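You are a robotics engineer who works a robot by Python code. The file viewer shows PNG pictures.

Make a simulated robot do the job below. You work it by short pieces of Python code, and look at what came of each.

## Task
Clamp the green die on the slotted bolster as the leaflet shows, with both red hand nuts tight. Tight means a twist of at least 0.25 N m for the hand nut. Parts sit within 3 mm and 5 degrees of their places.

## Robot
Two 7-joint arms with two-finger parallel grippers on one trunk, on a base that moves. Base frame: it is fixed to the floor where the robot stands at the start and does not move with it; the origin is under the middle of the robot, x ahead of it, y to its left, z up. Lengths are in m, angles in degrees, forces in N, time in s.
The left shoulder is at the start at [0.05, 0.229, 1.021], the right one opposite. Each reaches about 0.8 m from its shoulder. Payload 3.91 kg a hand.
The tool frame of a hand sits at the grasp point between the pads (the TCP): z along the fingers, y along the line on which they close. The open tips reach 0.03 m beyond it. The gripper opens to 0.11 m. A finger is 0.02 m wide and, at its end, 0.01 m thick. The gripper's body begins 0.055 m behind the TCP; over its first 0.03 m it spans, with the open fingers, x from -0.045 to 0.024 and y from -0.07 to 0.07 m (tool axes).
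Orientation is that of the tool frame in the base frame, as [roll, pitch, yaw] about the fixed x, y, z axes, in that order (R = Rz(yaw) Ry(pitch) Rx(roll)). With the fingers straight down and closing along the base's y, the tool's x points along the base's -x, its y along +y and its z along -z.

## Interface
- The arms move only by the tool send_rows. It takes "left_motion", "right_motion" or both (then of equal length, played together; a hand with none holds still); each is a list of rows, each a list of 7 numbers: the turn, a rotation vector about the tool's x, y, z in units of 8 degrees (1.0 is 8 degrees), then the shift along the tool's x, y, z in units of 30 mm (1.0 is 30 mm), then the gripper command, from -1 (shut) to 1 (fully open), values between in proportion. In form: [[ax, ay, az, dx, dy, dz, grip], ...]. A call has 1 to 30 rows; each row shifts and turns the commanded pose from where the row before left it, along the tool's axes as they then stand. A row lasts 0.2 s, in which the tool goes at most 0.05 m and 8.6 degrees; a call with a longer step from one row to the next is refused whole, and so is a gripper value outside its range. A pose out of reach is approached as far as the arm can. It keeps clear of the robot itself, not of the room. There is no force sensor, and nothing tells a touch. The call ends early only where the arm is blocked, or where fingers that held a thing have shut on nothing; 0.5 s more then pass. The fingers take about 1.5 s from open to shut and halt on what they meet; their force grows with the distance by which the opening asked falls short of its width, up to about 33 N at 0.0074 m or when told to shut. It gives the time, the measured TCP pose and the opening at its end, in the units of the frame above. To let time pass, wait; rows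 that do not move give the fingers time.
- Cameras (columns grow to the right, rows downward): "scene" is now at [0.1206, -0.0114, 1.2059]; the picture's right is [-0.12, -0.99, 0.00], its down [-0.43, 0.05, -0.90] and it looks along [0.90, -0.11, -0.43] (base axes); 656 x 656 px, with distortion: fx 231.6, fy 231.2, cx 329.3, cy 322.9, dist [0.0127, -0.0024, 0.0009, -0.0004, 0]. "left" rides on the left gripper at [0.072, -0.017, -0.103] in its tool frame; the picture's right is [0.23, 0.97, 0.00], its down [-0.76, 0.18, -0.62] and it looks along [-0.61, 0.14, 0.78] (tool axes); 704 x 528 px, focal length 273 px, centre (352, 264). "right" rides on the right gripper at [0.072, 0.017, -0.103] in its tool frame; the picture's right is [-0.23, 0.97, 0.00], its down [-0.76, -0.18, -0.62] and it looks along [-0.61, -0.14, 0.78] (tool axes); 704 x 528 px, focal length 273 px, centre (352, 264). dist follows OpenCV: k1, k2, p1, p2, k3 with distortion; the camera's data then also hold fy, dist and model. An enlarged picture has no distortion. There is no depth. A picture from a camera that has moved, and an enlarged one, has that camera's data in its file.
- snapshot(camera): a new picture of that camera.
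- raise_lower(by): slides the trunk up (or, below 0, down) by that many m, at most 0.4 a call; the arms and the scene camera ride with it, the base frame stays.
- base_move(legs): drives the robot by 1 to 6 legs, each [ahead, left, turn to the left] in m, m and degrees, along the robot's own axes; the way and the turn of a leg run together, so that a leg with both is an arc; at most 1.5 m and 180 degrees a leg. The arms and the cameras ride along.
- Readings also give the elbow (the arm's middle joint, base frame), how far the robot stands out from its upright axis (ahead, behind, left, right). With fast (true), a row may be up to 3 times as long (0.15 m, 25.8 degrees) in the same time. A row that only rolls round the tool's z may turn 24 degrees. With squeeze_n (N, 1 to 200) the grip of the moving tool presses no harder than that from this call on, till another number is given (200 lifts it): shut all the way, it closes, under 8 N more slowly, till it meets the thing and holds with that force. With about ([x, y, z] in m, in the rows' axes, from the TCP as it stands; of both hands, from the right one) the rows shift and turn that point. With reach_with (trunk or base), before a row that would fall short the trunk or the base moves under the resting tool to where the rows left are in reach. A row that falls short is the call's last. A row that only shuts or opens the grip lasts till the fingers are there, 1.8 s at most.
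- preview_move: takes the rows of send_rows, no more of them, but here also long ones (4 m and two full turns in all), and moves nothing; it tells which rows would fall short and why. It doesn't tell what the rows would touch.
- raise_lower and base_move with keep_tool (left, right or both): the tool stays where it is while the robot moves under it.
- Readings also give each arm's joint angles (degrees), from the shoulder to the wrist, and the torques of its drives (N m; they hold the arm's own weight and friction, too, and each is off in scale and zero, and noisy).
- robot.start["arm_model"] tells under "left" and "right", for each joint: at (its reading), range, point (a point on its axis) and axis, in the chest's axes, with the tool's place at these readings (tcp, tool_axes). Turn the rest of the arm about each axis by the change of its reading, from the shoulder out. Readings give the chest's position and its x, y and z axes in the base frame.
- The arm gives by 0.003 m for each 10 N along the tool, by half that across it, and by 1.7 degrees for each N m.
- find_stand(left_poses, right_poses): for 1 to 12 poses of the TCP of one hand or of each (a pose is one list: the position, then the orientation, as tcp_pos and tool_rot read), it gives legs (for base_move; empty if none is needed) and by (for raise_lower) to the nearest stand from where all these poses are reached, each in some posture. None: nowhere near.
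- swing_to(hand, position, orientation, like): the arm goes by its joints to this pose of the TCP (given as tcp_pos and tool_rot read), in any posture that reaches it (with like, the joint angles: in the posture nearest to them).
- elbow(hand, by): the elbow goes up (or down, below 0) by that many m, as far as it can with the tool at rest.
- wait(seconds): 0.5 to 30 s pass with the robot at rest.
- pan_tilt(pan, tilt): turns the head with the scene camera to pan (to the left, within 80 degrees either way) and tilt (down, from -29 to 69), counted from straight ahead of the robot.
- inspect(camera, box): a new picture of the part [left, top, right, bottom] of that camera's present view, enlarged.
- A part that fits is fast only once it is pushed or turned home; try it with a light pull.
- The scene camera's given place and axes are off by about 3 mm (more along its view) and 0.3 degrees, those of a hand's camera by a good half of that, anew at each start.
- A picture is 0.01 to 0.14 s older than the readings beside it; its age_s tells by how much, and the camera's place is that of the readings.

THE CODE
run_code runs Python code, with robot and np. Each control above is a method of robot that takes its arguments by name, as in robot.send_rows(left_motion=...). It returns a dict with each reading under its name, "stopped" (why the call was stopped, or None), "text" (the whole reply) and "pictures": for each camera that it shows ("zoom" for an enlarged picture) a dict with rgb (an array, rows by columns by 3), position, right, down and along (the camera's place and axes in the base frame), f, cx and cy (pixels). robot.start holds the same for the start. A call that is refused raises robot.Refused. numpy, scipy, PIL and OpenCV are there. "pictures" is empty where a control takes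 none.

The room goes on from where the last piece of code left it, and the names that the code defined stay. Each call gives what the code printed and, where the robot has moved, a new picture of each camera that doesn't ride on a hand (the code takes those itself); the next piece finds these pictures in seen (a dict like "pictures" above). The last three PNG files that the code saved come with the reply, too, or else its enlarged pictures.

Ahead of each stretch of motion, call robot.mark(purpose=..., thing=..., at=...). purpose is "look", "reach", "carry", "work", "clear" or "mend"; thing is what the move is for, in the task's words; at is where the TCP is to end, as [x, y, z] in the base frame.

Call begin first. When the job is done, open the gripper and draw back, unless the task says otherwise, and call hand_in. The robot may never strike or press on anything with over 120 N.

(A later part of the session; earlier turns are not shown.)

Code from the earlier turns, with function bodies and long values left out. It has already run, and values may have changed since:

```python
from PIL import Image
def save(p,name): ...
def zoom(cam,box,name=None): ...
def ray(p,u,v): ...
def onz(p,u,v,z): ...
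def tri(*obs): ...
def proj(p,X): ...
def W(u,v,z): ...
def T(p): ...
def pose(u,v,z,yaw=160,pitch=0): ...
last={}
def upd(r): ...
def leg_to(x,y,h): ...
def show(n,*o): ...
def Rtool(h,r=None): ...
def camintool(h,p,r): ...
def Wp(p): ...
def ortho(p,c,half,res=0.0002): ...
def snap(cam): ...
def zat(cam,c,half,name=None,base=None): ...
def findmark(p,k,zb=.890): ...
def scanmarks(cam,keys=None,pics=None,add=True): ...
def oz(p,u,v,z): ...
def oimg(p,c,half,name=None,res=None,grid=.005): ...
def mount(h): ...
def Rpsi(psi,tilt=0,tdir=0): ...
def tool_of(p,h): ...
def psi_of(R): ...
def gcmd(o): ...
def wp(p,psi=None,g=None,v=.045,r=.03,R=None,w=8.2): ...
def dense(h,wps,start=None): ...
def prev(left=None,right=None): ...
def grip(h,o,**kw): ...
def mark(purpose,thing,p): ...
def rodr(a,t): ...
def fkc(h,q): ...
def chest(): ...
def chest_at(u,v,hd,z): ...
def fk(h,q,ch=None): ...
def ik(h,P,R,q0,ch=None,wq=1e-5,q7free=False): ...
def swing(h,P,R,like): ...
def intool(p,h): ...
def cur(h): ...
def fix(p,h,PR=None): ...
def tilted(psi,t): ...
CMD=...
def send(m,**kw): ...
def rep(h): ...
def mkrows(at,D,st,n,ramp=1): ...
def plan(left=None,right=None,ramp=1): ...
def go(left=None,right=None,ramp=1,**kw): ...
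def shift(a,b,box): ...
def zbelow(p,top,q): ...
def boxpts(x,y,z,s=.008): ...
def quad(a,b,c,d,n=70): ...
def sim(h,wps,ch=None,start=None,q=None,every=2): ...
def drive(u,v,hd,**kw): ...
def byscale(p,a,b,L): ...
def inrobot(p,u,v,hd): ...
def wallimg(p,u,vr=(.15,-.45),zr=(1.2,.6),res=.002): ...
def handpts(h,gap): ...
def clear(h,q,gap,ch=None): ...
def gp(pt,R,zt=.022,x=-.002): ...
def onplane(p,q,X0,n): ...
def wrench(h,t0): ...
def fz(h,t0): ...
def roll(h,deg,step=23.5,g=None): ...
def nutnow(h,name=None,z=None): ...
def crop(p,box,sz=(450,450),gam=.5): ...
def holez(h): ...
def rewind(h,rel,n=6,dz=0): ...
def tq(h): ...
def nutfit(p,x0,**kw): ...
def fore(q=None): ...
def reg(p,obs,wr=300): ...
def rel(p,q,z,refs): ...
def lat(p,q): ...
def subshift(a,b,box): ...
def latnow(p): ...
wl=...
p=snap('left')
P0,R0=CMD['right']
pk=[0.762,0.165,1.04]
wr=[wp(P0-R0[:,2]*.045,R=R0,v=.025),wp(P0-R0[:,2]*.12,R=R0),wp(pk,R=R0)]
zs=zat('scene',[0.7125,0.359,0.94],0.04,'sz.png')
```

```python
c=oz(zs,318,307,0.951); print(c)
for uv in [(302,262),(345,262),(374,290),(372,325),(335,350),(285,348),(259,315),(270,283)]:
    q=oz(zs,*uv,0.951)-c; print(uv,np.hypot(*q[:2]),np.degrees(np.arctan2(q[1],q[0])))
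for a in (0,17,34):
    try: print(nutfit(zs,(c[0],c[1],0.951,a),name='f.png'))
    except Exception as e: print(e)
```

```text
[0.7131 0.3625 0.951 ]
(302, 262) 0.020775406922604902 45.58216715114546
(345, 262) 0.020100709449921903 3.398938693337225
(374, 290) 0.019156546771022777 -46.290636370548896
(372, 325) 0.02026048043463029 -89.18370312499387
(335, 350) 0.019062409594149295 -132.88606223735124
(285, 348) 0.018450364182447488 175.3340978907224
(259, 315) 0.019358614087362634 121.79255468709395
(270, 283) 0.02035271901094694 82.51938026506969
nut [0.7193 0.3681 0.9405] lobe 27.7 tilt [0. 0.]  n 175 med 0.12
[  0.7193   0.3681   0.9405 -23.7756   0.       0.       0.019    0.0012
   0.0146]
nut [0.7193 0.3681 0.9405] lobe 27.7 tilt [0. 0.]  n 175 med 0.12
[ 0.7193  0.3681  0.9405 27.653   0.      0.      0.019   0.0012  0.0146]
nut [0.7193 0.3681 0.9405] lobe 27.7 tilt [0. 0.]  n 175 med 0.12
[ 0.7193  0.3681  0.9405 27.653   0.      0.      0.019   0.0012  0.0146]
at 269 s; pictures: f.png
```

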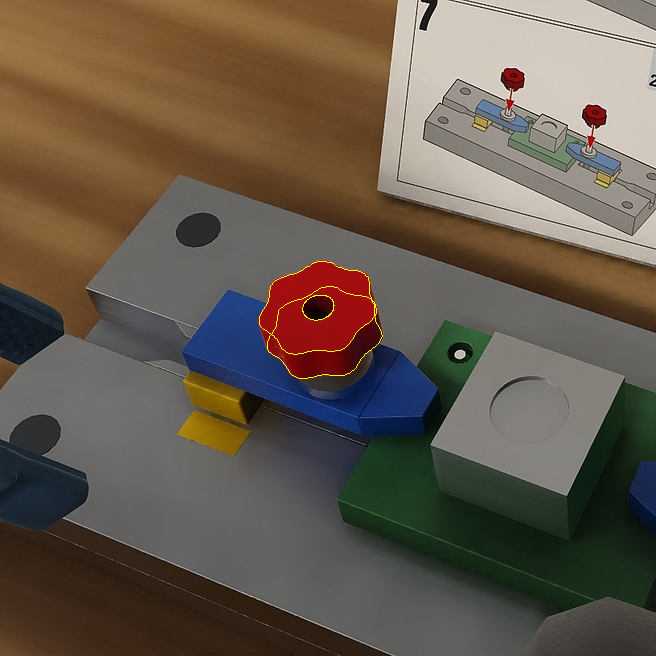

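```python
mark('reach','left red hand nut',[0.710,0.359,0.967])
wl=[wp([0.66,0.405,1.0],R=Rpsi(303,19,-46)),wp([0.710,0.359,1.006],psi=285,v=.03,r=.015),wp([0.710,0.359,0.985],psi=285,v=.015)]
q=sim('left',wl,every=1)
go(left=wl)
t,rel,p=nutnow('left','f.png',z=0.951)
save(snap('left'),'l.png')
```

```text
0 [0.634  0.4291 0.975 ] [ 113.   76. -122.  138.  -89.   52.  171.] e0.0000 {'leaf': 'fing 0.188', 'post': 'fing 0.839', 'table': 'cam 0.155', 'wall': 'body 0.507', 'tip': 0.9445}
1 [0.6476 0.4166 0.988 ] [ 115.   68. -120.  136.  -87.   56.  172.] e0.0000 {'leaf': 'fing 0.182', 'post': 'fing 0.827', 'table': 'body 0.177', 'wall': 'body 0.487', 'tip': 0.9558}
2 [0.6632 0.4021 0.9979] [ 115.   59. -117.  133.  -85.   59.  172.] e0.0000 {'leaf': 'fing 0.174', 'post': 'body 0.812', 'table': 'body 0.188', 'wall': 'body 0.466', 'tip': 0.9645}
3 [0.6755 0.3907 1.0016] [ 115.   51. -115.  130.  -82.   63.  169.] e0.0000 {'leaf': 'fing 0.165', 'post': 'body 0.795', 'table': 'body 0.196', 'wall': 'body 0.448', 'tip': 0.9685}
4 [0.6895 0.3779 1.0035] [ 115.   43. -114.  125.  -79.   67.  167.] e0.0000 {'leaf': 'fing 0.155', 'post': 'body 0.776', 'table': 'body 0.202', 'wall': 'body 0.429', 'tip': 0.9713}
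5 [0.7032 0.3653 1.0047] [ 114.   36. -112.  120.  -77.   72.  163.] e0.0000 {'leaf': 'fing 0.145', 'post': 'body 0.758', 'table': 'body 0.208', 'wall': 'body 0.410', 'tip': 0.9739}
6 [0.7098 0.3592 0.9983] [ 113.   33. -112.  117.  -77.   73.  162.] e0.0000 {'leaf': 'fing 0.136', 'post': 'body 0.750', 'table': 'body 0.203', 'wall': 'body 0.402', 'tip': 0.9683}
7 [0.71  0.359 0.985] [ 111.   32. -113.  117.  -79.   72.  163.] e0.0000 {'leaf': 'fing 0.130', 'post': 'body 0.749', 'table': 'body 0.190', 'wall': 'body 0.402', 'tip': 0.955}
left P [0.7103 0.3594 0.9843] psi -74.95 z [-0.0013 -0.003 ] gap 0.0534 | meas-cmd mm [ 0.3  0.4 -0.7] deg [-0.17  0.07  0.05] 
   q [113.6, 31.2, -116.0, 117.0, -77.1, 69.6, 161.9] tq [11.36, 0.79, 4.42, -1.18, 0.0, -0.13, 0.06] elb [0.5399 0.5845 1.2727]
nut [0.7109 0.3576 0.9505] lobe 27.5 tilt [0. 0.]  n 429 med 0.07
   in tool [-0.0018  0.0002  0.0338] lobe-psi -0.4 top(cmd) 0.9512
at 271 s; pictures: scene, f.png, l.png
```

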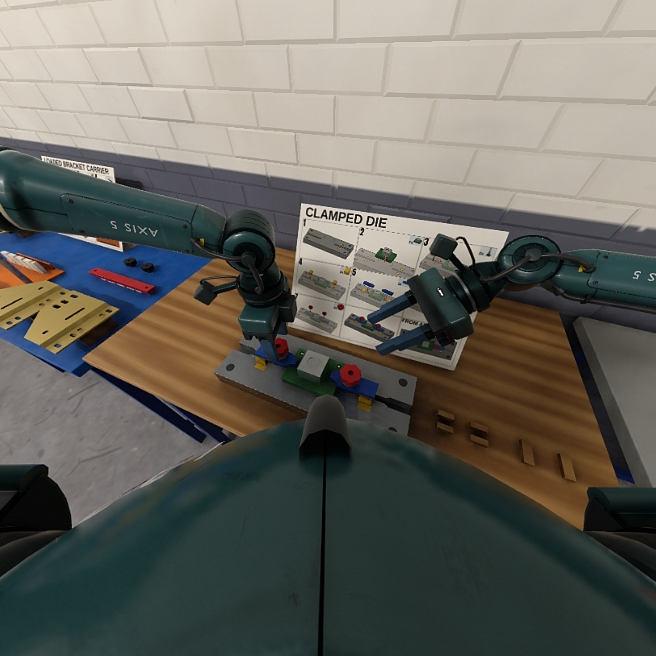

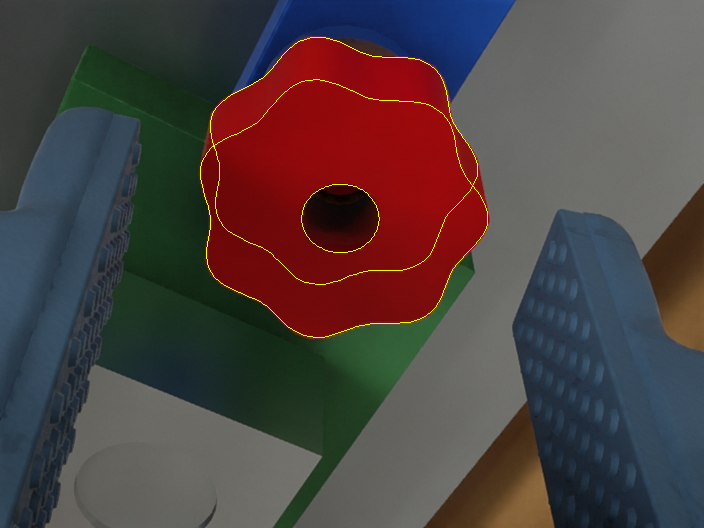

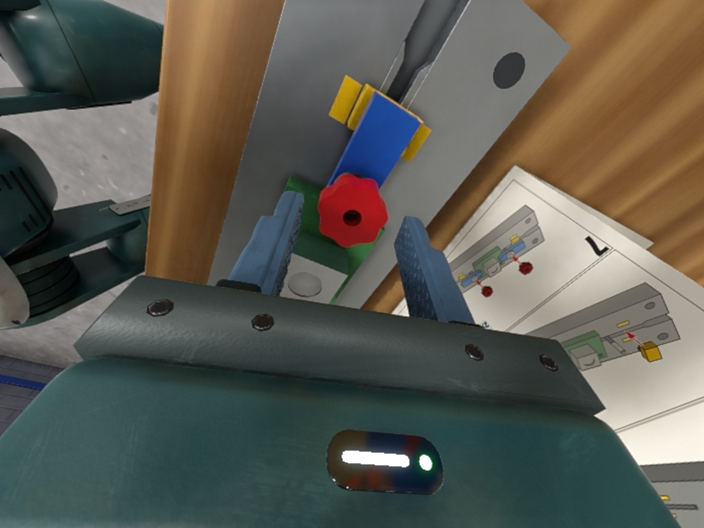

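```python
go(left=[wp([0.7101,0.3586,0.967],psi=284.7,v=.012)])
t,rel,p=nutnow('left','f.png',z=0.951)
t0L=np.array(last['left_joint torques'])
grip('left',0,squeeze_n=200)
rep('left'); print('fz',fz('left',t0L))
t,rel,p=nutnow('left','f2.png',z=0.951)
print(robot.preview_move(left_motion=[[0,0,308.6/14/8,0,0,0,-1]]*14)['text'])
```

```text
left P [0.7106 0.3589 0.9672] psi -75.34 z [-0.0029 -0.0039] gap 0.0534 | meas-cmd mm [0.5 0.3 0.2] deg [-0.22  0.16 -0.04] 
   q [111.6, 30.7, -117.2, 116.9, -79.5, 67.9, 162.2] tq [11.12, -0.2, 4.81, -1.46, 0.01, -0.14, 0.06] elb [0.5446 0.5858 1.2647]
nut [0.7112 0.3573 0.9509] lobe 27.7 tilt [0. 0.]  n 465 med 0.07
   in tool [-0.0016  0.0003  0.0163] lobe-psi 0.2 top(cmd) 0.9507
left gap 0.0375
left P [0.7107 0.3586 0.9672] psi -75.33 z [-0.0027 -0.0038] gap 0.0375 | meas-cmd mm [ 0.6 -0.   0.2] deg [-0.22  0.16 -0.03] 
   q [111.6, 30.6, -117.2, 116.9, -79.5, 67.9, 162.3] tq [11.52, 0.34, 4.65, -1.14, 0.1, 0.01, 0.01] elb [0.5446 0.5858 1.2647]
fz -0.5116885895102904
nut [0.7111 0.3571 0.9514] lobe 27.7 tilt [0. 0.]  n 325 med 0.08
   in tool [-0.0015  0.0001  0.0159] lobe-psi 0.2 top(cmd) 0.9511
every row is in reach
at 273 s; pictures: scene, f.png, f2.png
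```

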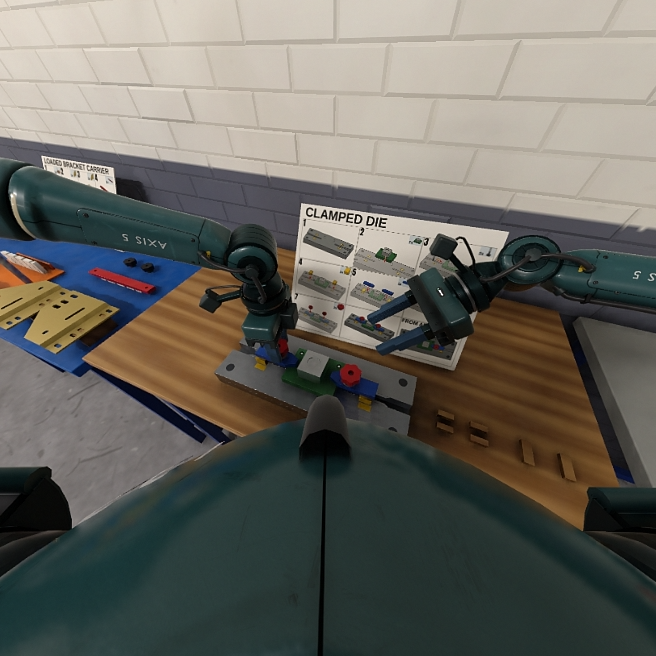

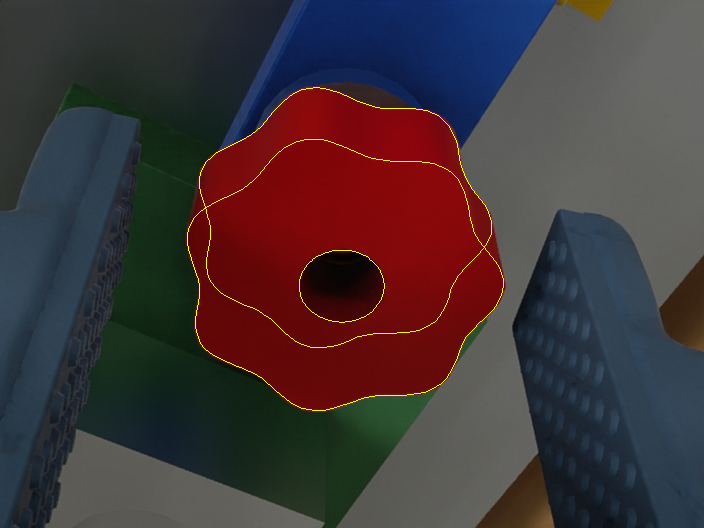

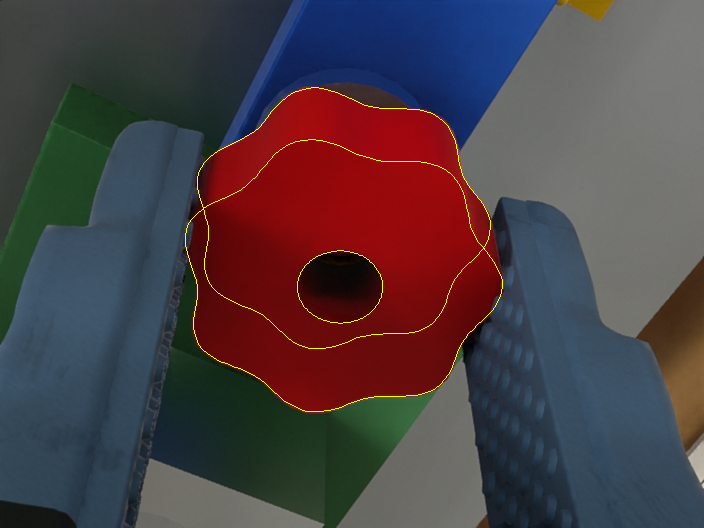

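```python
zr0=zat('right',[0.7125,0.359,0.935],0.03,'r0.png')
mark('work','left red hand nut',[0.7101,0.3586,0.966])
n=14
send({'left_motion':[[0,0,0,0,0,.001/.03,-1]]+[[0,0,308.6/n/8,0,0,0,-1]]*n})
rep('left'); print('fz',fz('left',t0L))
t,rel,p=nutnow('left','f.png',z=0.950)
zr1=zat('right',[0.7125,0.359,0.935],0.03,'r1.png')
```

```text
left P [0.7097 0.3593 0.9659] psi -24.00 z [0.0027 0.0027] gap 0.0374 | meas-cmd mm [-0.4  0.7 -0.1] deg [ 0.15 -0.16 -0.1 ] 
   q [101.2, 34.0, -105.9, 117.2, -86.3, 77.3, -144.6] tq [11.69, 0.2, 4.94, -0.05, 0.41, -0.49, 0.02] elb [0.5414 0.6029 1.2232]
fz -1.0372650649935686
nut [0.7113 0.3588 0.95  ] lobe 27.2 tilt [0. 0.]  n 329 med 0.08
   in tool [-0.0016  0.0002  0.0159] lobe-psi -0.3 top(cmd) 0.9501
at 276 s; pictures: scene, r0.png, f.png, r1.png
```

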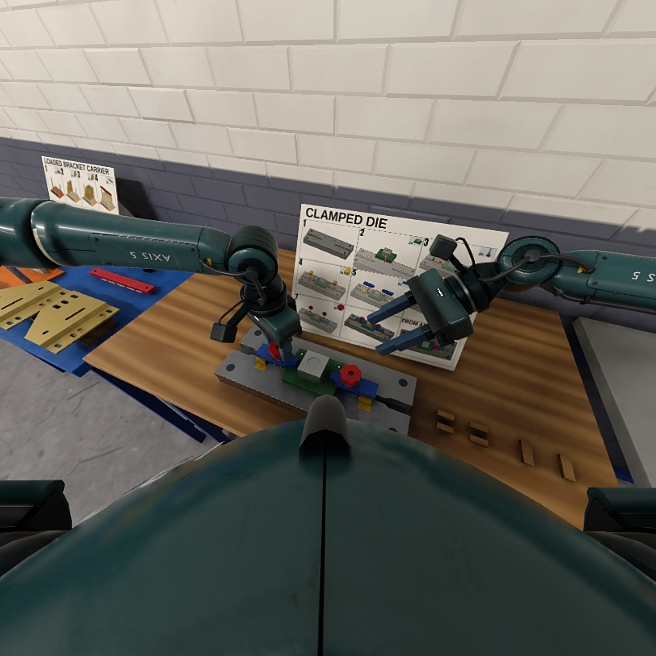

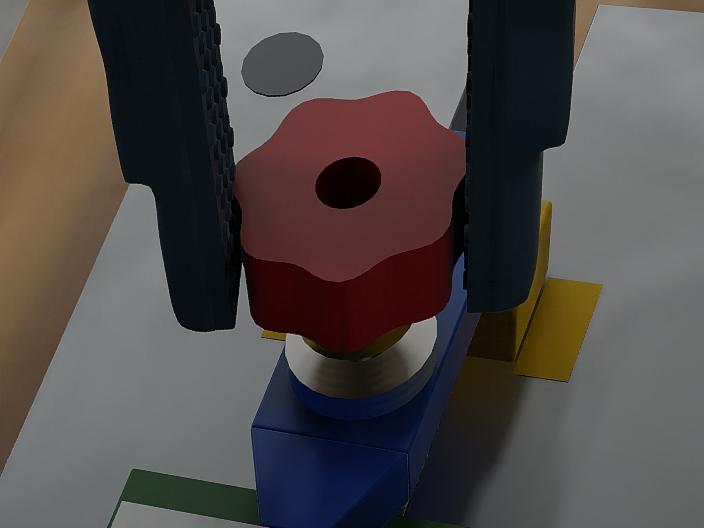

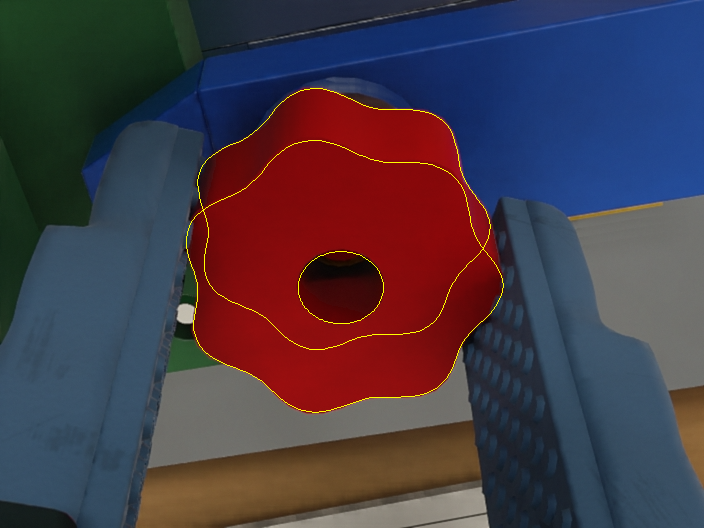

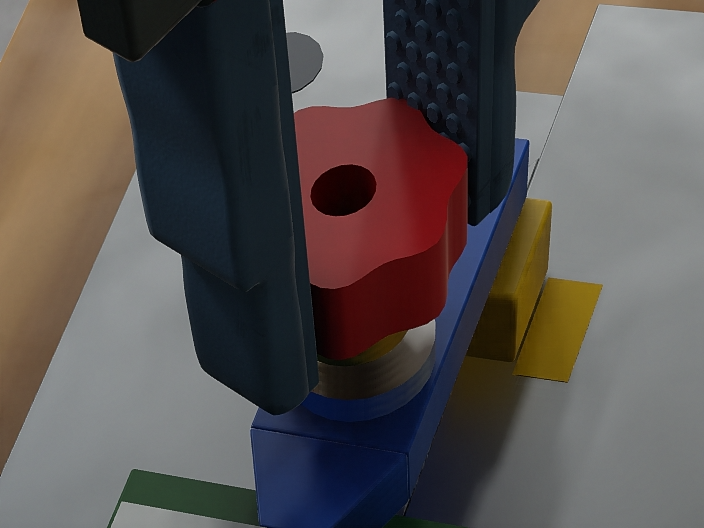

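```python
def back(h,deg,dz,o=.053):
    g=gcmd(o); n=int(np.ceil(deg/23.8))
    send({h+'_motion':[[0,0,0,0,0,0,g]]+[[0,0,-deg/n/8,0,0,0,g]]*n+([[0,0,0,0,0,dz/.03,g]] if dz else [])}); return rep(h)
def fwd(h,deg):
    n=int(np.ceil(deg/23.8))
    send({h+'_motion':[[0,0,0,0,0,0,-1]]+[[0,0,deg/n/8,0,0,0,-1]]*n}); return rep(h)
back('left',308.57,.0015)
t,rel,p=nutnow('left','f.png',z=0.950)
zr1=zat('right',[0.7125,0.359,0.935],0.03,'r1.png')
```

```text
left P [0.7107 0.3588 0.9647] psi -75.01 z [-0.0012  0.0001] gap 0.0527 | meas-cmd mm [0.6 0.2 0.2] deg [0.   0.07 0.32] 
   q [111.0, 30.6, -117.0, 116.8, -80.1, 68.1, 163.0] tq [11.76, 0.89, 4.51, -0.99, 0.0, -0.08, 0.04] elb [0.5436 0.5862 1.2604]
nut [0.711  0.3571 0.9497] lobe 28.6 tilt [0. 0.]  n 469 med 0.07
   in tool [-0.0018 -0.0001  0.015 ] lobe-psi 0.8 top(cmd) 0.9495
at 279 s; pictures: scene, f.png, r1.png
```

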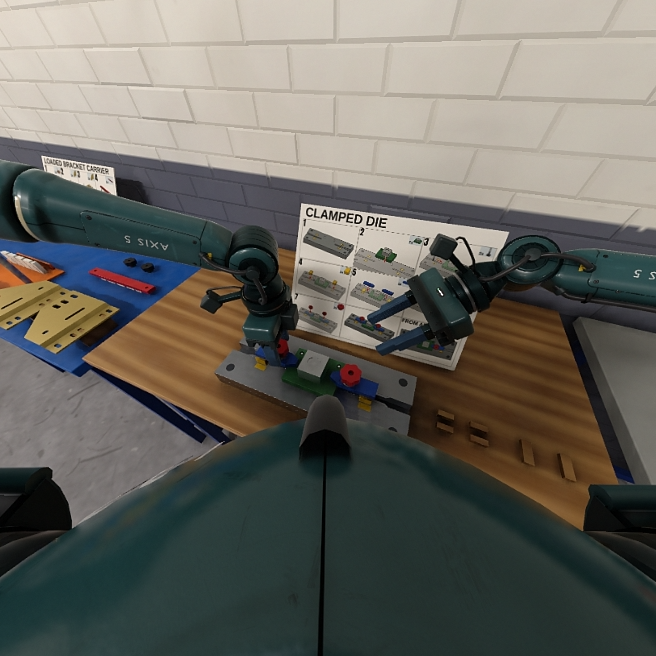

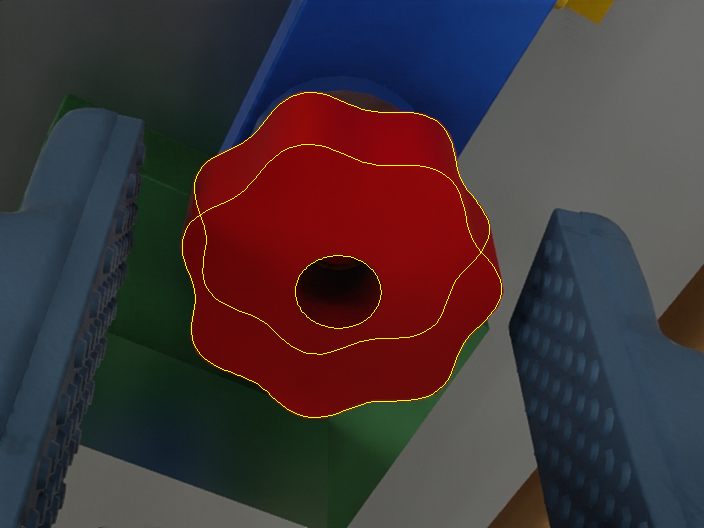

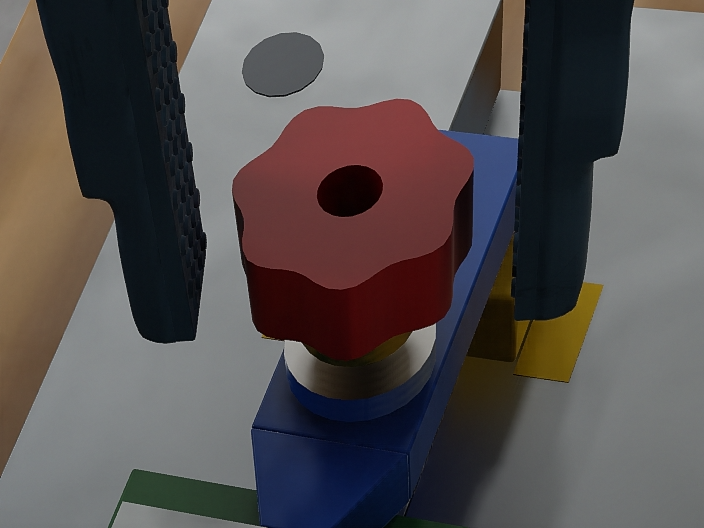

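```python
mark('work','left red hand nut',[0.7101,0.3586,0.962])
fwd('left',308.57); t,rel,p=nutnow('left',z=0.9485)
if abs(tq('left'))<.12 and abs(rel)<3:
    back('left',308.57,.0013)
    t,rel,p=nutnow('left',z=0.9485)
    if abs(rel)<3 and abs(t[1])<.001:
        fwd('left',308.57); t,rel,p=nutnow('left','f.png',z=0.947)
zr1=zat('right',[0.7125,0.359,0.935],0.03,'r1.png')
```

```text
left P [0.7097 0.3594 0.9635] psi -23.71 z [0.0012 0.006 ] gap 0.0377 | meas-cmd mm [-0.4  0.8 -1. ] deg [ 0.34 -0.07  0.19] 
   q [100.9, 33.9, -105.8, 117.1, -86.5, 77.6, -144.2] tq [11.73, -0.19, 6.26, -0.02, 0.45, -0.7, 0.01] elb [0.545  0.6007 1.2173]
nut [0.7115 0.359  0.9485] lobe 27.5 tilt [0. 0.]  n 331 med 0.07
   in tool [-0.0018  0.0002  0.015 ] lobe-psi -0.2 top(cmd) 0.9495
left P [0.7098 0.3582 0.9635] psi -75.20 z [-0.0002  0.0019] gap 0.0521 | meas-cmd mm [-0.3 -0.4  0.3] deg [0.11 0.01 0.13] 
   q [111.1, 30.3, -117.4, 116.9, -80.3, 67.8, 163.0] tq [11.1, 0.05, 4.79, -1.4, 0.05, -0.12, -0.04] elb [0.5477 0.5858 1.2636]
nut [0.7101 0.357  0.9491] lobe 27.9 tilt [0. 0.]  n 471 med 0.07
   in tool [-0.0013 -0.      0.0143] lobe-psi 0.3 top(cmd) 0.9489
left P [0.7108 0.3586 0.9614] psi -23.64 z [0.0015 0.0071] gap 0.0371 | meas-cmd mm [ 0.7  0.  -1.8] deg [ 0.41 -0.09  0.26] 
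   q [100.9, 33.6, -106.3, 116.9, -86.7, 77.2, -144.0] tq [12.76, -0.61, 5.93, 0.12, 0.43, -0.48, 0.02] elb [0.5448 0.5972 1.2191]
nut [0.7123 0.3583 0.9469] lobe 27.3 tilt [0. 0.]  n 325 med 0.06
   in tool [-0.0015  0.0002  0.0146] lobe-psi -0.5 top(cmd) 0.9486
at 290 s; pictures: scene, f.png, r1.png
```

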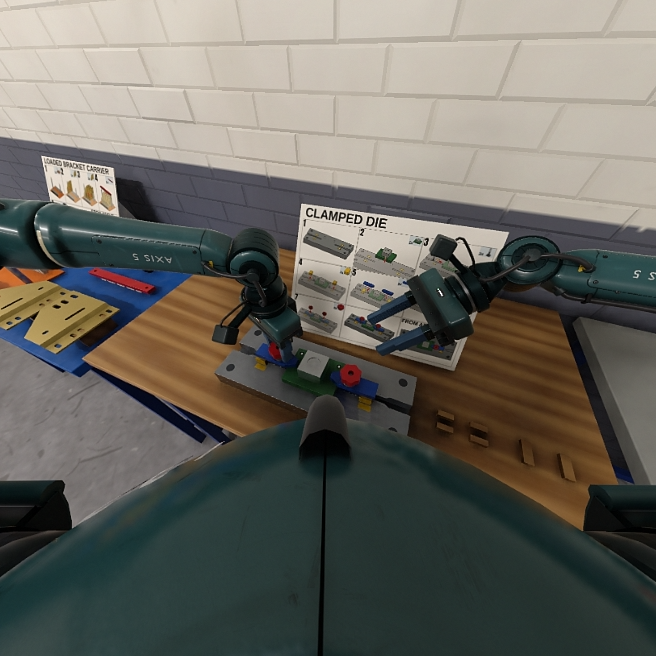

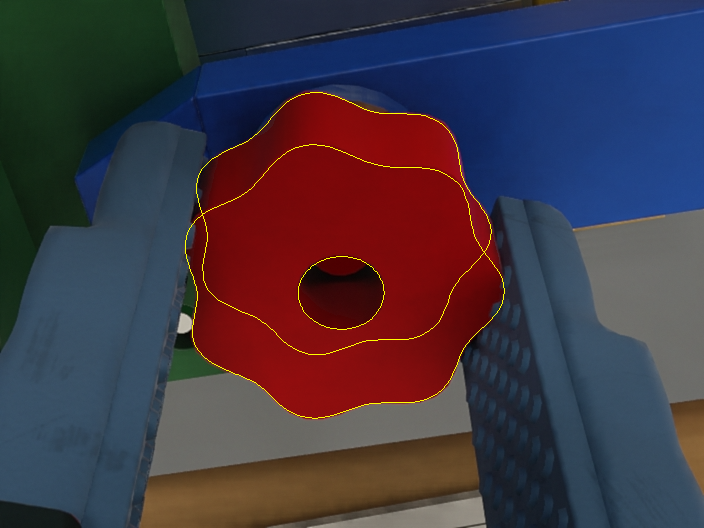

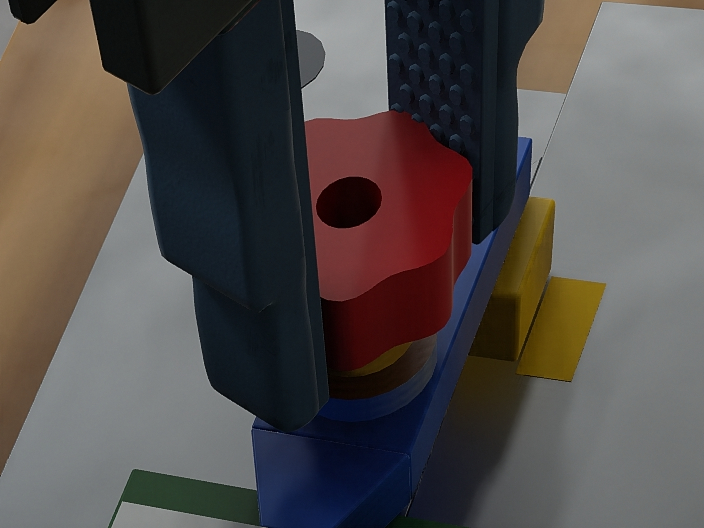

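```python
mark('work','left red hand nut',[0.7101,0.3586,0.960])
back('left',308.57,.0018)
t,rel,p=nutnow('left',z=0.947)
if abs(rel)<3 and abs(t[1])<.001:
    fwd('left',308.57); t,rel,p=nutnow('left','f.png',z=0.946)
    if abs(tq('left'))<.12 and abs(rel)<3:
        back('left',308.57,.0013)
        t,rel,p=nutnow('left','f.png',z=0.946)
zr1=zat('right',[0.7125,0.359,0.935],0.03,'r1.png')
```

```text
left P [0.7097 0.3586 0.9611] psi -75.01 z [-0.007   0.0022] gap 0.053 | meas-cmd mm [-0.4 -0.  -0.3] deg [0.12 0.4  0.32] 
   q [111.1, 30.0, -118.0, 116.6, -80.1, 67.4, 163.0] tq [11.15, 0.25, 4.87, -1.36, 0.14, 0.15, 0.0] elb [0.5485 0.5836 1.2662]
nut [0.7101 0.3572 0.9471] lobe 28.0 tilt [0. 0.]  n 472 med 0.06
   in tool [-0.0015  0.0001  0.014 ] lobe-psi 0.2 top(cmd) 0.9474
left P [0.7096 0.3591 0.96  ] psi -23.86 z [-0.0071  0.0012] gap 0.0381 | meas-cmd mm [-0.5  0.5 -1.4] deg [0.07 0.4  0.04] 
   q [100.7, 33.8, -106.3, 116.7, -86.3, 77.1, -144.8] tq [12.24, 0.41, 6.4, -0.84, 0.21, -0.69, -0.02] elb [0.5424 0.6008 1.2161]
nut [0.7115 0.3584 0.9458] lobe 27.3 tilt [0. 0.]  n 340 med 0.06
   in tool [-0.0021  0.0001  0.0142] lobe-psi -0.3 top(cmd) 0.9472
left P [0.71   0.3586 0.9596] psi -74.94 z [-0.0004  0.0004] gap 0.0529 | meas-cmd mm [-0.1 -0.  -0.5] deg [0.02 0.02 0.39] 
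   q [110.6, 30.4, -117.4, 116.9, -80.8, 67.7, 163.4] tq [11.14, -0.08, 4.64, -1.36, 0.03, -0.02, -0.04] elb [0.5462 0.5872 1.2615]
nut [0.7103 0.3571 0.9455] lobe 27.9 tilt [0. 0.]  n 473 med 0.07
   in tool [-0.0014 -0.0002  0.0141] lobe-psi 0.0 top(cmd) 0.9460
at 301 s; pictures: scene, f.png, r1.png
```

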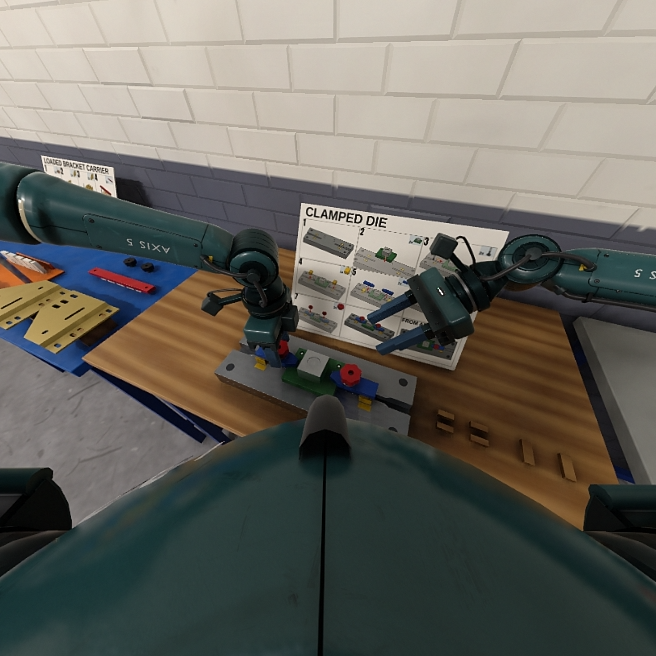

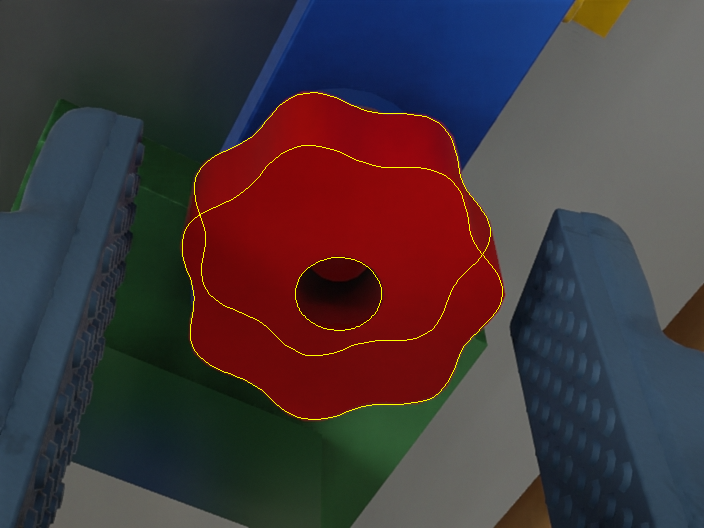

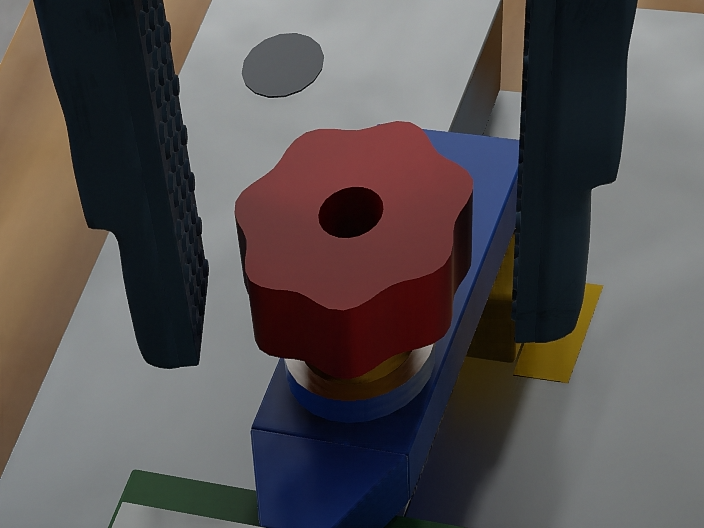

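```python
mark('work','left red hand nut',[0.7101,0.3586,0.960])
fwd('left',230); t,rel,p=nutnow('left','f.png',z=0.945)
zr1=zat('right',[0.7125,0.359,0.935],0.03,'r1.png')
```

```text
left P [0.7101 0.3605 0.9592] psi 55.13 z [-0.0038  0.0023] gap 0.0362 | meas-cmd mm [ 0.   1.9 -0.9] deg [0.13 0.22 0.46] 
   q [102.9, 33.3, -108.9, 116.6, -85.3, 75.0, -66.1] tq [10.94, -1.41, 6.07, -0.11, 0.42, -1.16, -0.19] elb [0.5445 0.6001 1.2258]
nut [0.7108 0.3622 0.9448] lobe 3.3 tilt [0. 0.]  n 324 med 0.08
   in tool [-0.0018  0.0003  0.0144] lobe-psi -0.5 top(cmd) 0.9457
at 304 s; pictures: scene, f.png, r1.png
```

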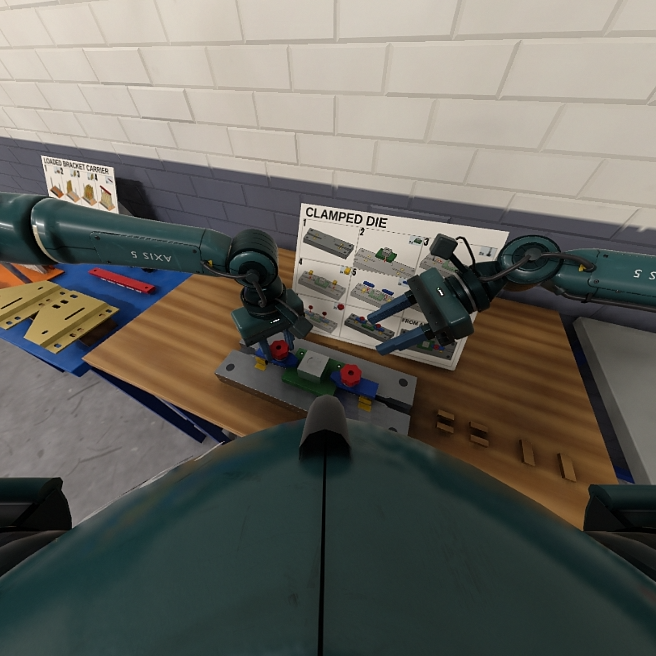

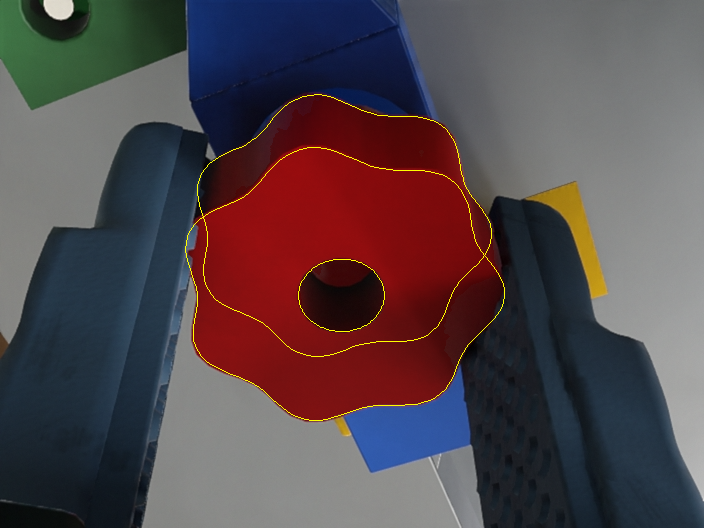

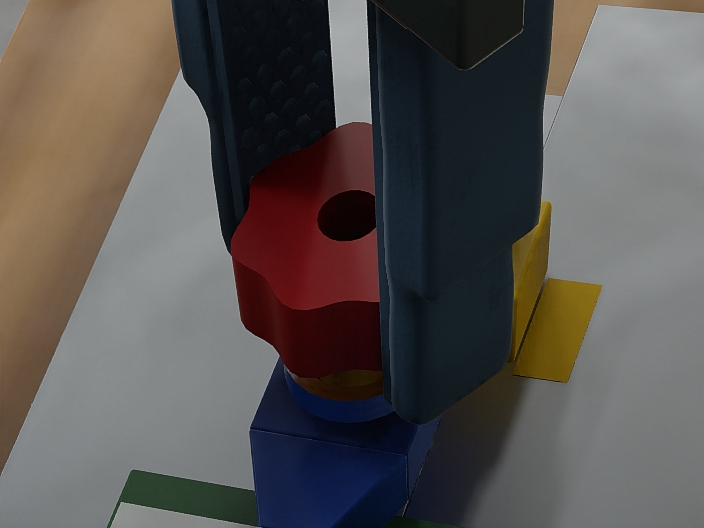

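```python
roll('left',65,step=13); t,rel,p=nutnow('left','f.png',z=0.945)
zr1=zat('right',[0.7125,0.359,0.935],0.03,'r1.png')
```

```text
left P [0.7109 0.359  0.9592] psi -9.58 z [0.0008 0.0035] gap 0.0362 | meas-cmd mm [ 0.8  0.4 -0.9] deg [ 0.2  -0.05  0.75] 
   q [101.0, 33.7, -106.8, 116.8, -86.7, 76.6, -130.3] tq [11.76, 0.17, 5.58, 0.62, 0.6, 0.47, -0.49] elb [0.5462 0.5998 1.2174]
nut [0.7125 0.359  0.9452] lobe 41.7 tilt [0. 0.]  n 317 med 0.06
   in tool [-0.0016  0.0002  0.014 ] lobe-psi -0.2 top(cmd) 0.9461
at 305 s; pictures: scene, f.png, r1.png
```

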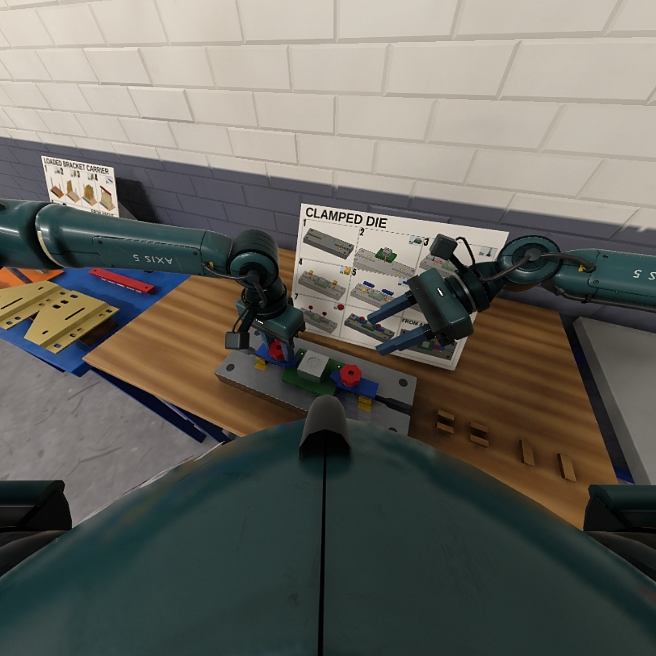

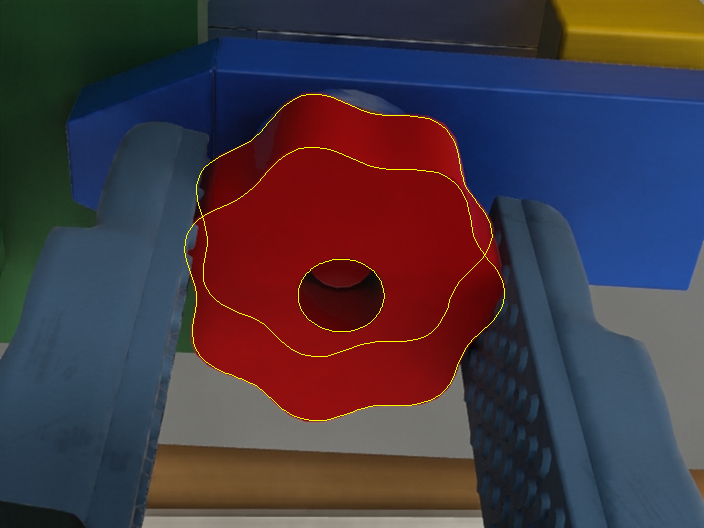

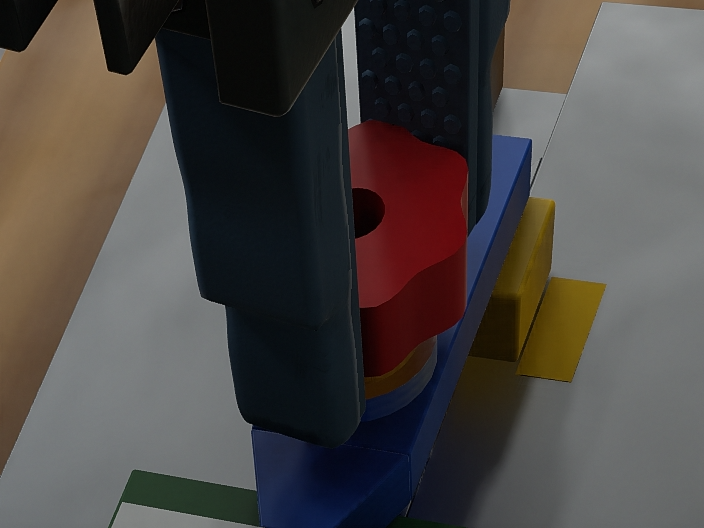

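```python
Pl,Rl=CMD['left']
end=[0.70,0.40,1.07]
mark('clear','left red hand nut',end)
grip('left',.056)
print('tq free',tq('left'))
t,rel,p=nutnow('left',z=0.945)
go(left=[wp(Pl+[0,0,.045],R=Rl,v=.025),wp(end,R=Rl,g=.08)])
zs=zat('scene',[0.7125,0.2845,0.91],0.15,'sz.png')
pl=snap('left'); save(pl,'l.png')
pr=snap('right'); save(pr,'r.png')
```

```text
left gap 0.0562
tq free -0.02
nut [0.7128 0.3592 0.9448] lobe 41.6 tilt [0. 0.]  n 469 med 0.07
   in tool [-0.0026  0.0009  0.015 ] lobe-psi 0.3 top(cmd) 0.9451
left P [0.6997 0.399  1.0698] psi -10.14 z [-0.0004 -0.0018] gap 0.0801 | meas-cmd mm [-0.3 -1.  -0.2] deg [-0.1   0.02  0.19] 
   q [113.3, 41.9, -99.9, 116.3, -71.9, 87.8, -139.8] tq [11.11, -0.65, 5.04, -2.15, 0.12, 0.12, 0.0] elb [0.4949 0.6168 1.2661]
at 307 s; pictures: scene, sz.png, l.png, r.png
```

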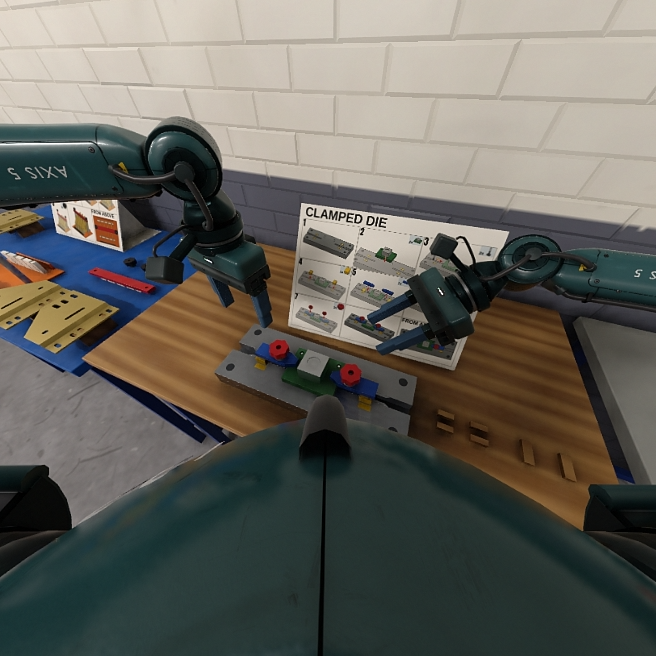

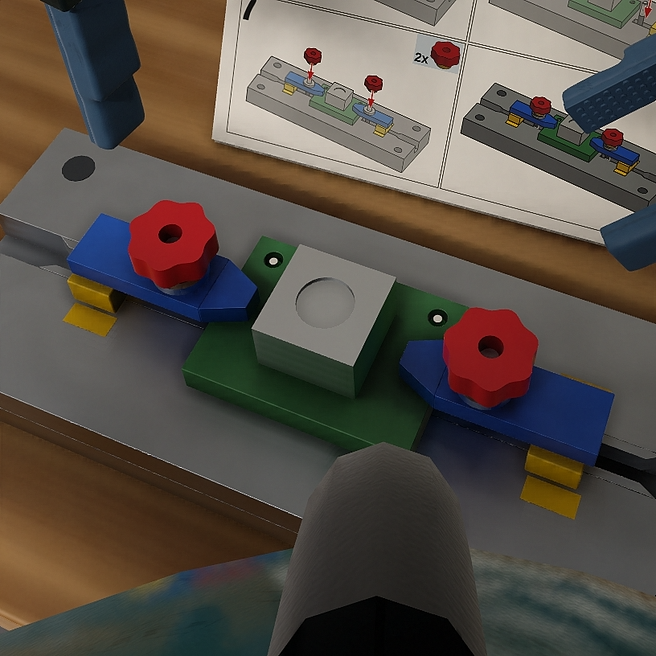

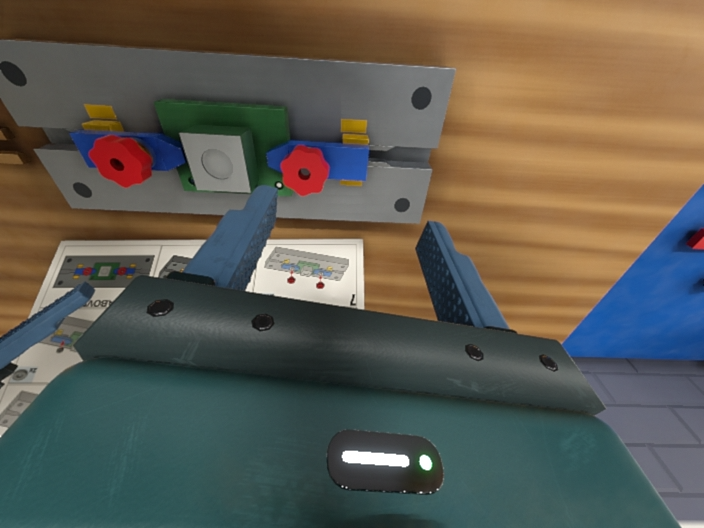

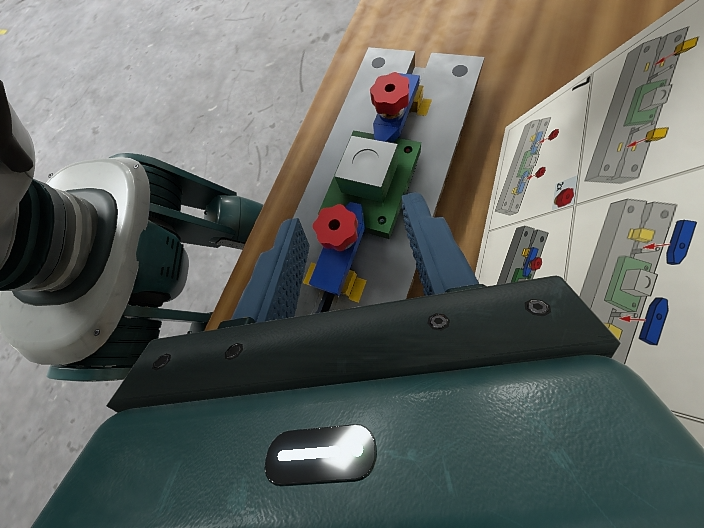

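```python
a=fix(zoom('left',[240,100,400,220],'a.png'),'left')
b=fix(zoom('left',[60,90,220,210],'b.png'),'left')
c=zoom('left',[45,228,163,316]); Image.fromarray(c['rgb'][::-1,::-1]).resize((1408,1056)).crop((0,250,1408,800)).save('c.png')
```

```text
at 307 s; pictures: a.png, b.png, c.png
```

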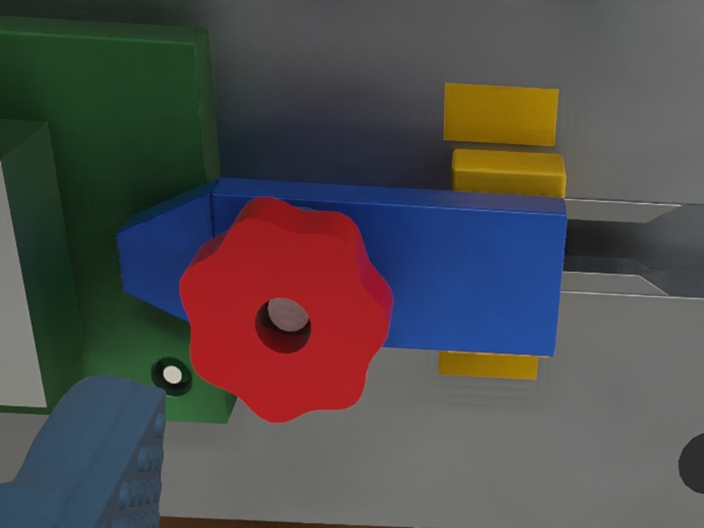

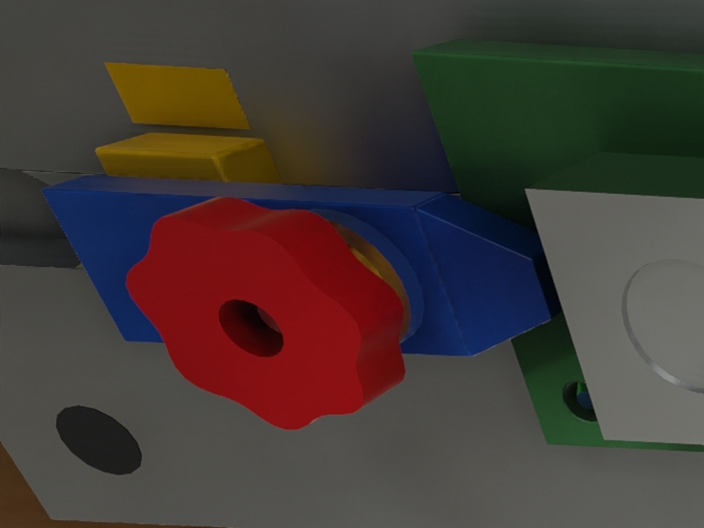

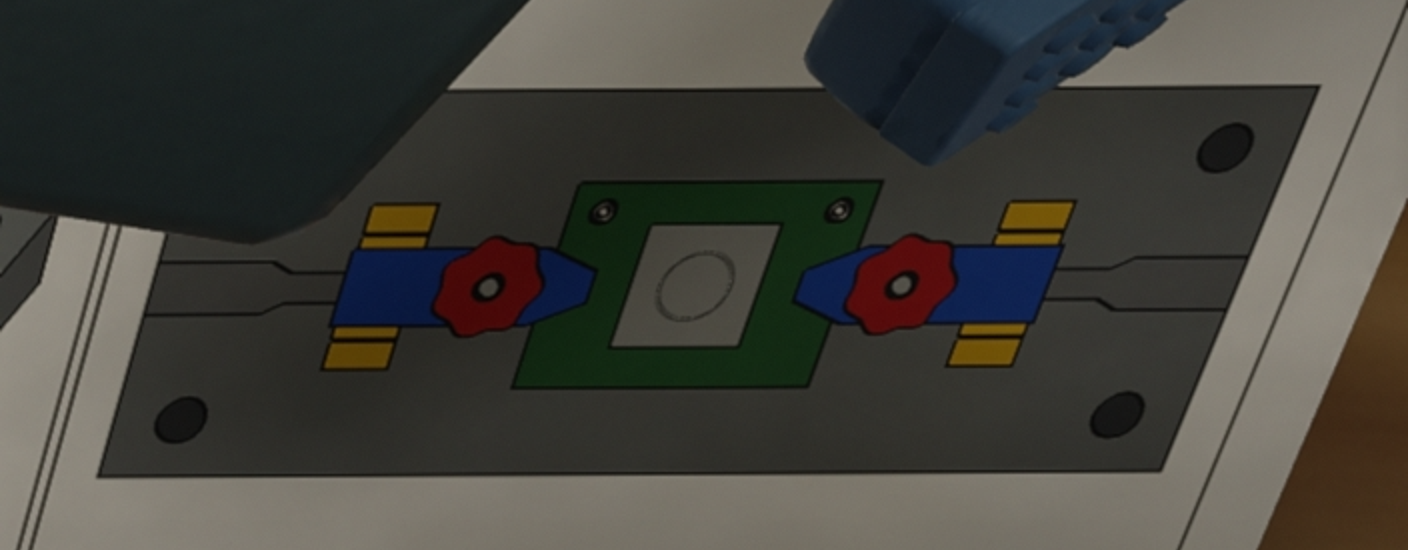

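```python
def ang(p,q): d=q-p; return np.degrees(np.arctan2(d[0],d[1]))
zt=0.917
for nm,pic,pts in(('L',a,[(211,196),(567,214),(554,356)]),('R',b,[(43,189),(416,207),(124,340),(471,355)])):
    X=[oz(pic,*k,zt) for k in pts]; print(nm,'strap',X,'angle %.1f'%ang(X[0],X[1]))
print('L marks',[oz(a,*k,.89) for k in[(443,141),(555,145),(439,374),(536,380)]])
print('L block foot',[oz(a,*k,.89) for k in[(452,149),(562,153)]])
print('R marks',[oz(b,*k,.89) for k in[(133,123),(250,129)]])
print('R block foot',[oz(b,*k,.89) for k in[(146,132),(264,138)]])
print('nuts',oz(a,283,325,.9455),oz(b,251,328,.9455))
print('die foot',oz(a,208,29,.89),oz(b,455,39,.89))
for h in('left','right'): print(h,clear(h,last[h+'_joint angles'],last[h+'_finger_gap']))
```

```text
L strap [array([0.6967, 0.3412, 0.917 ]), array([0.6964, 0.4134, 0.917 ]), array([0.7263, 0.4132, 0.917 ])] angle -0.2
R strap [array([0.6968, 0.1527, 0.917 ]), array([0.6964, 0.225 , 0.917 ]), array([0.7266, 0.1523, 0.917 ]), array([0.7261, 0.225 , 0.917 ])] angle -0.3
L marks [array([0.6901, 0.387 , 0.89  ]), array([0.6897, 0.4114, 0.89  ]), array([0.7428, 0.3874, 0.89  ]), array([0.7431, 0.4112, 0.89  ])]
L block foot [array([0.6916, 0.389 , 0.89  ]), array([0.6912, 0.4131, 0.89  ])]
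R marks [array([0.69  , 0.1539, 0.89  ]), array([0.6899, 0.1781, 0.89  ])]
R block foot [array([0.6916, 0.1557, 0.89  ]), array([0.6915, 0.1802, 0.89  ])]
nuts [0.7117 0.3588 0.9455] [0.7118 0.2045 0.9455]
die foot [0.6713 0.338  0.89  ] [0.6709 0.2278 0.89  ]
left {'leaf': 'fing 0.193', 'post': 'body 0.764', 'table': 'upper 0.256', 'wall': 'body 0.437', 'tip': 1.0391}
right {'leaf': 'body 0.095', 'post': 'upper 0.111', 'table': 'body 0.184', 'wall': 'wrist 0.307', 'tip': 1.0105}
at 307 s; pictures: none, as the robot has not moved
```

```python
def avgz(cam,box,n=4):
    ps=[zoom(cam,box) for i in range(n)]; p=dict(ps[0]); p['rgb']=np.mean([q['rgb'] for q in ps],0).astype('uint8'); return p
a2=fix(avgz('left',[324,112,384,157]),'left'); save(a2,'a.png')
b2=avgz('scene',[345,384,385,424]); save(b2,'b.png')
c2=fix(avgz('right',[295,250,375,310]),'right'); save(c2,'c.png')
```

```text
at 307 s; pictures: a.png, b.png, c.png
```

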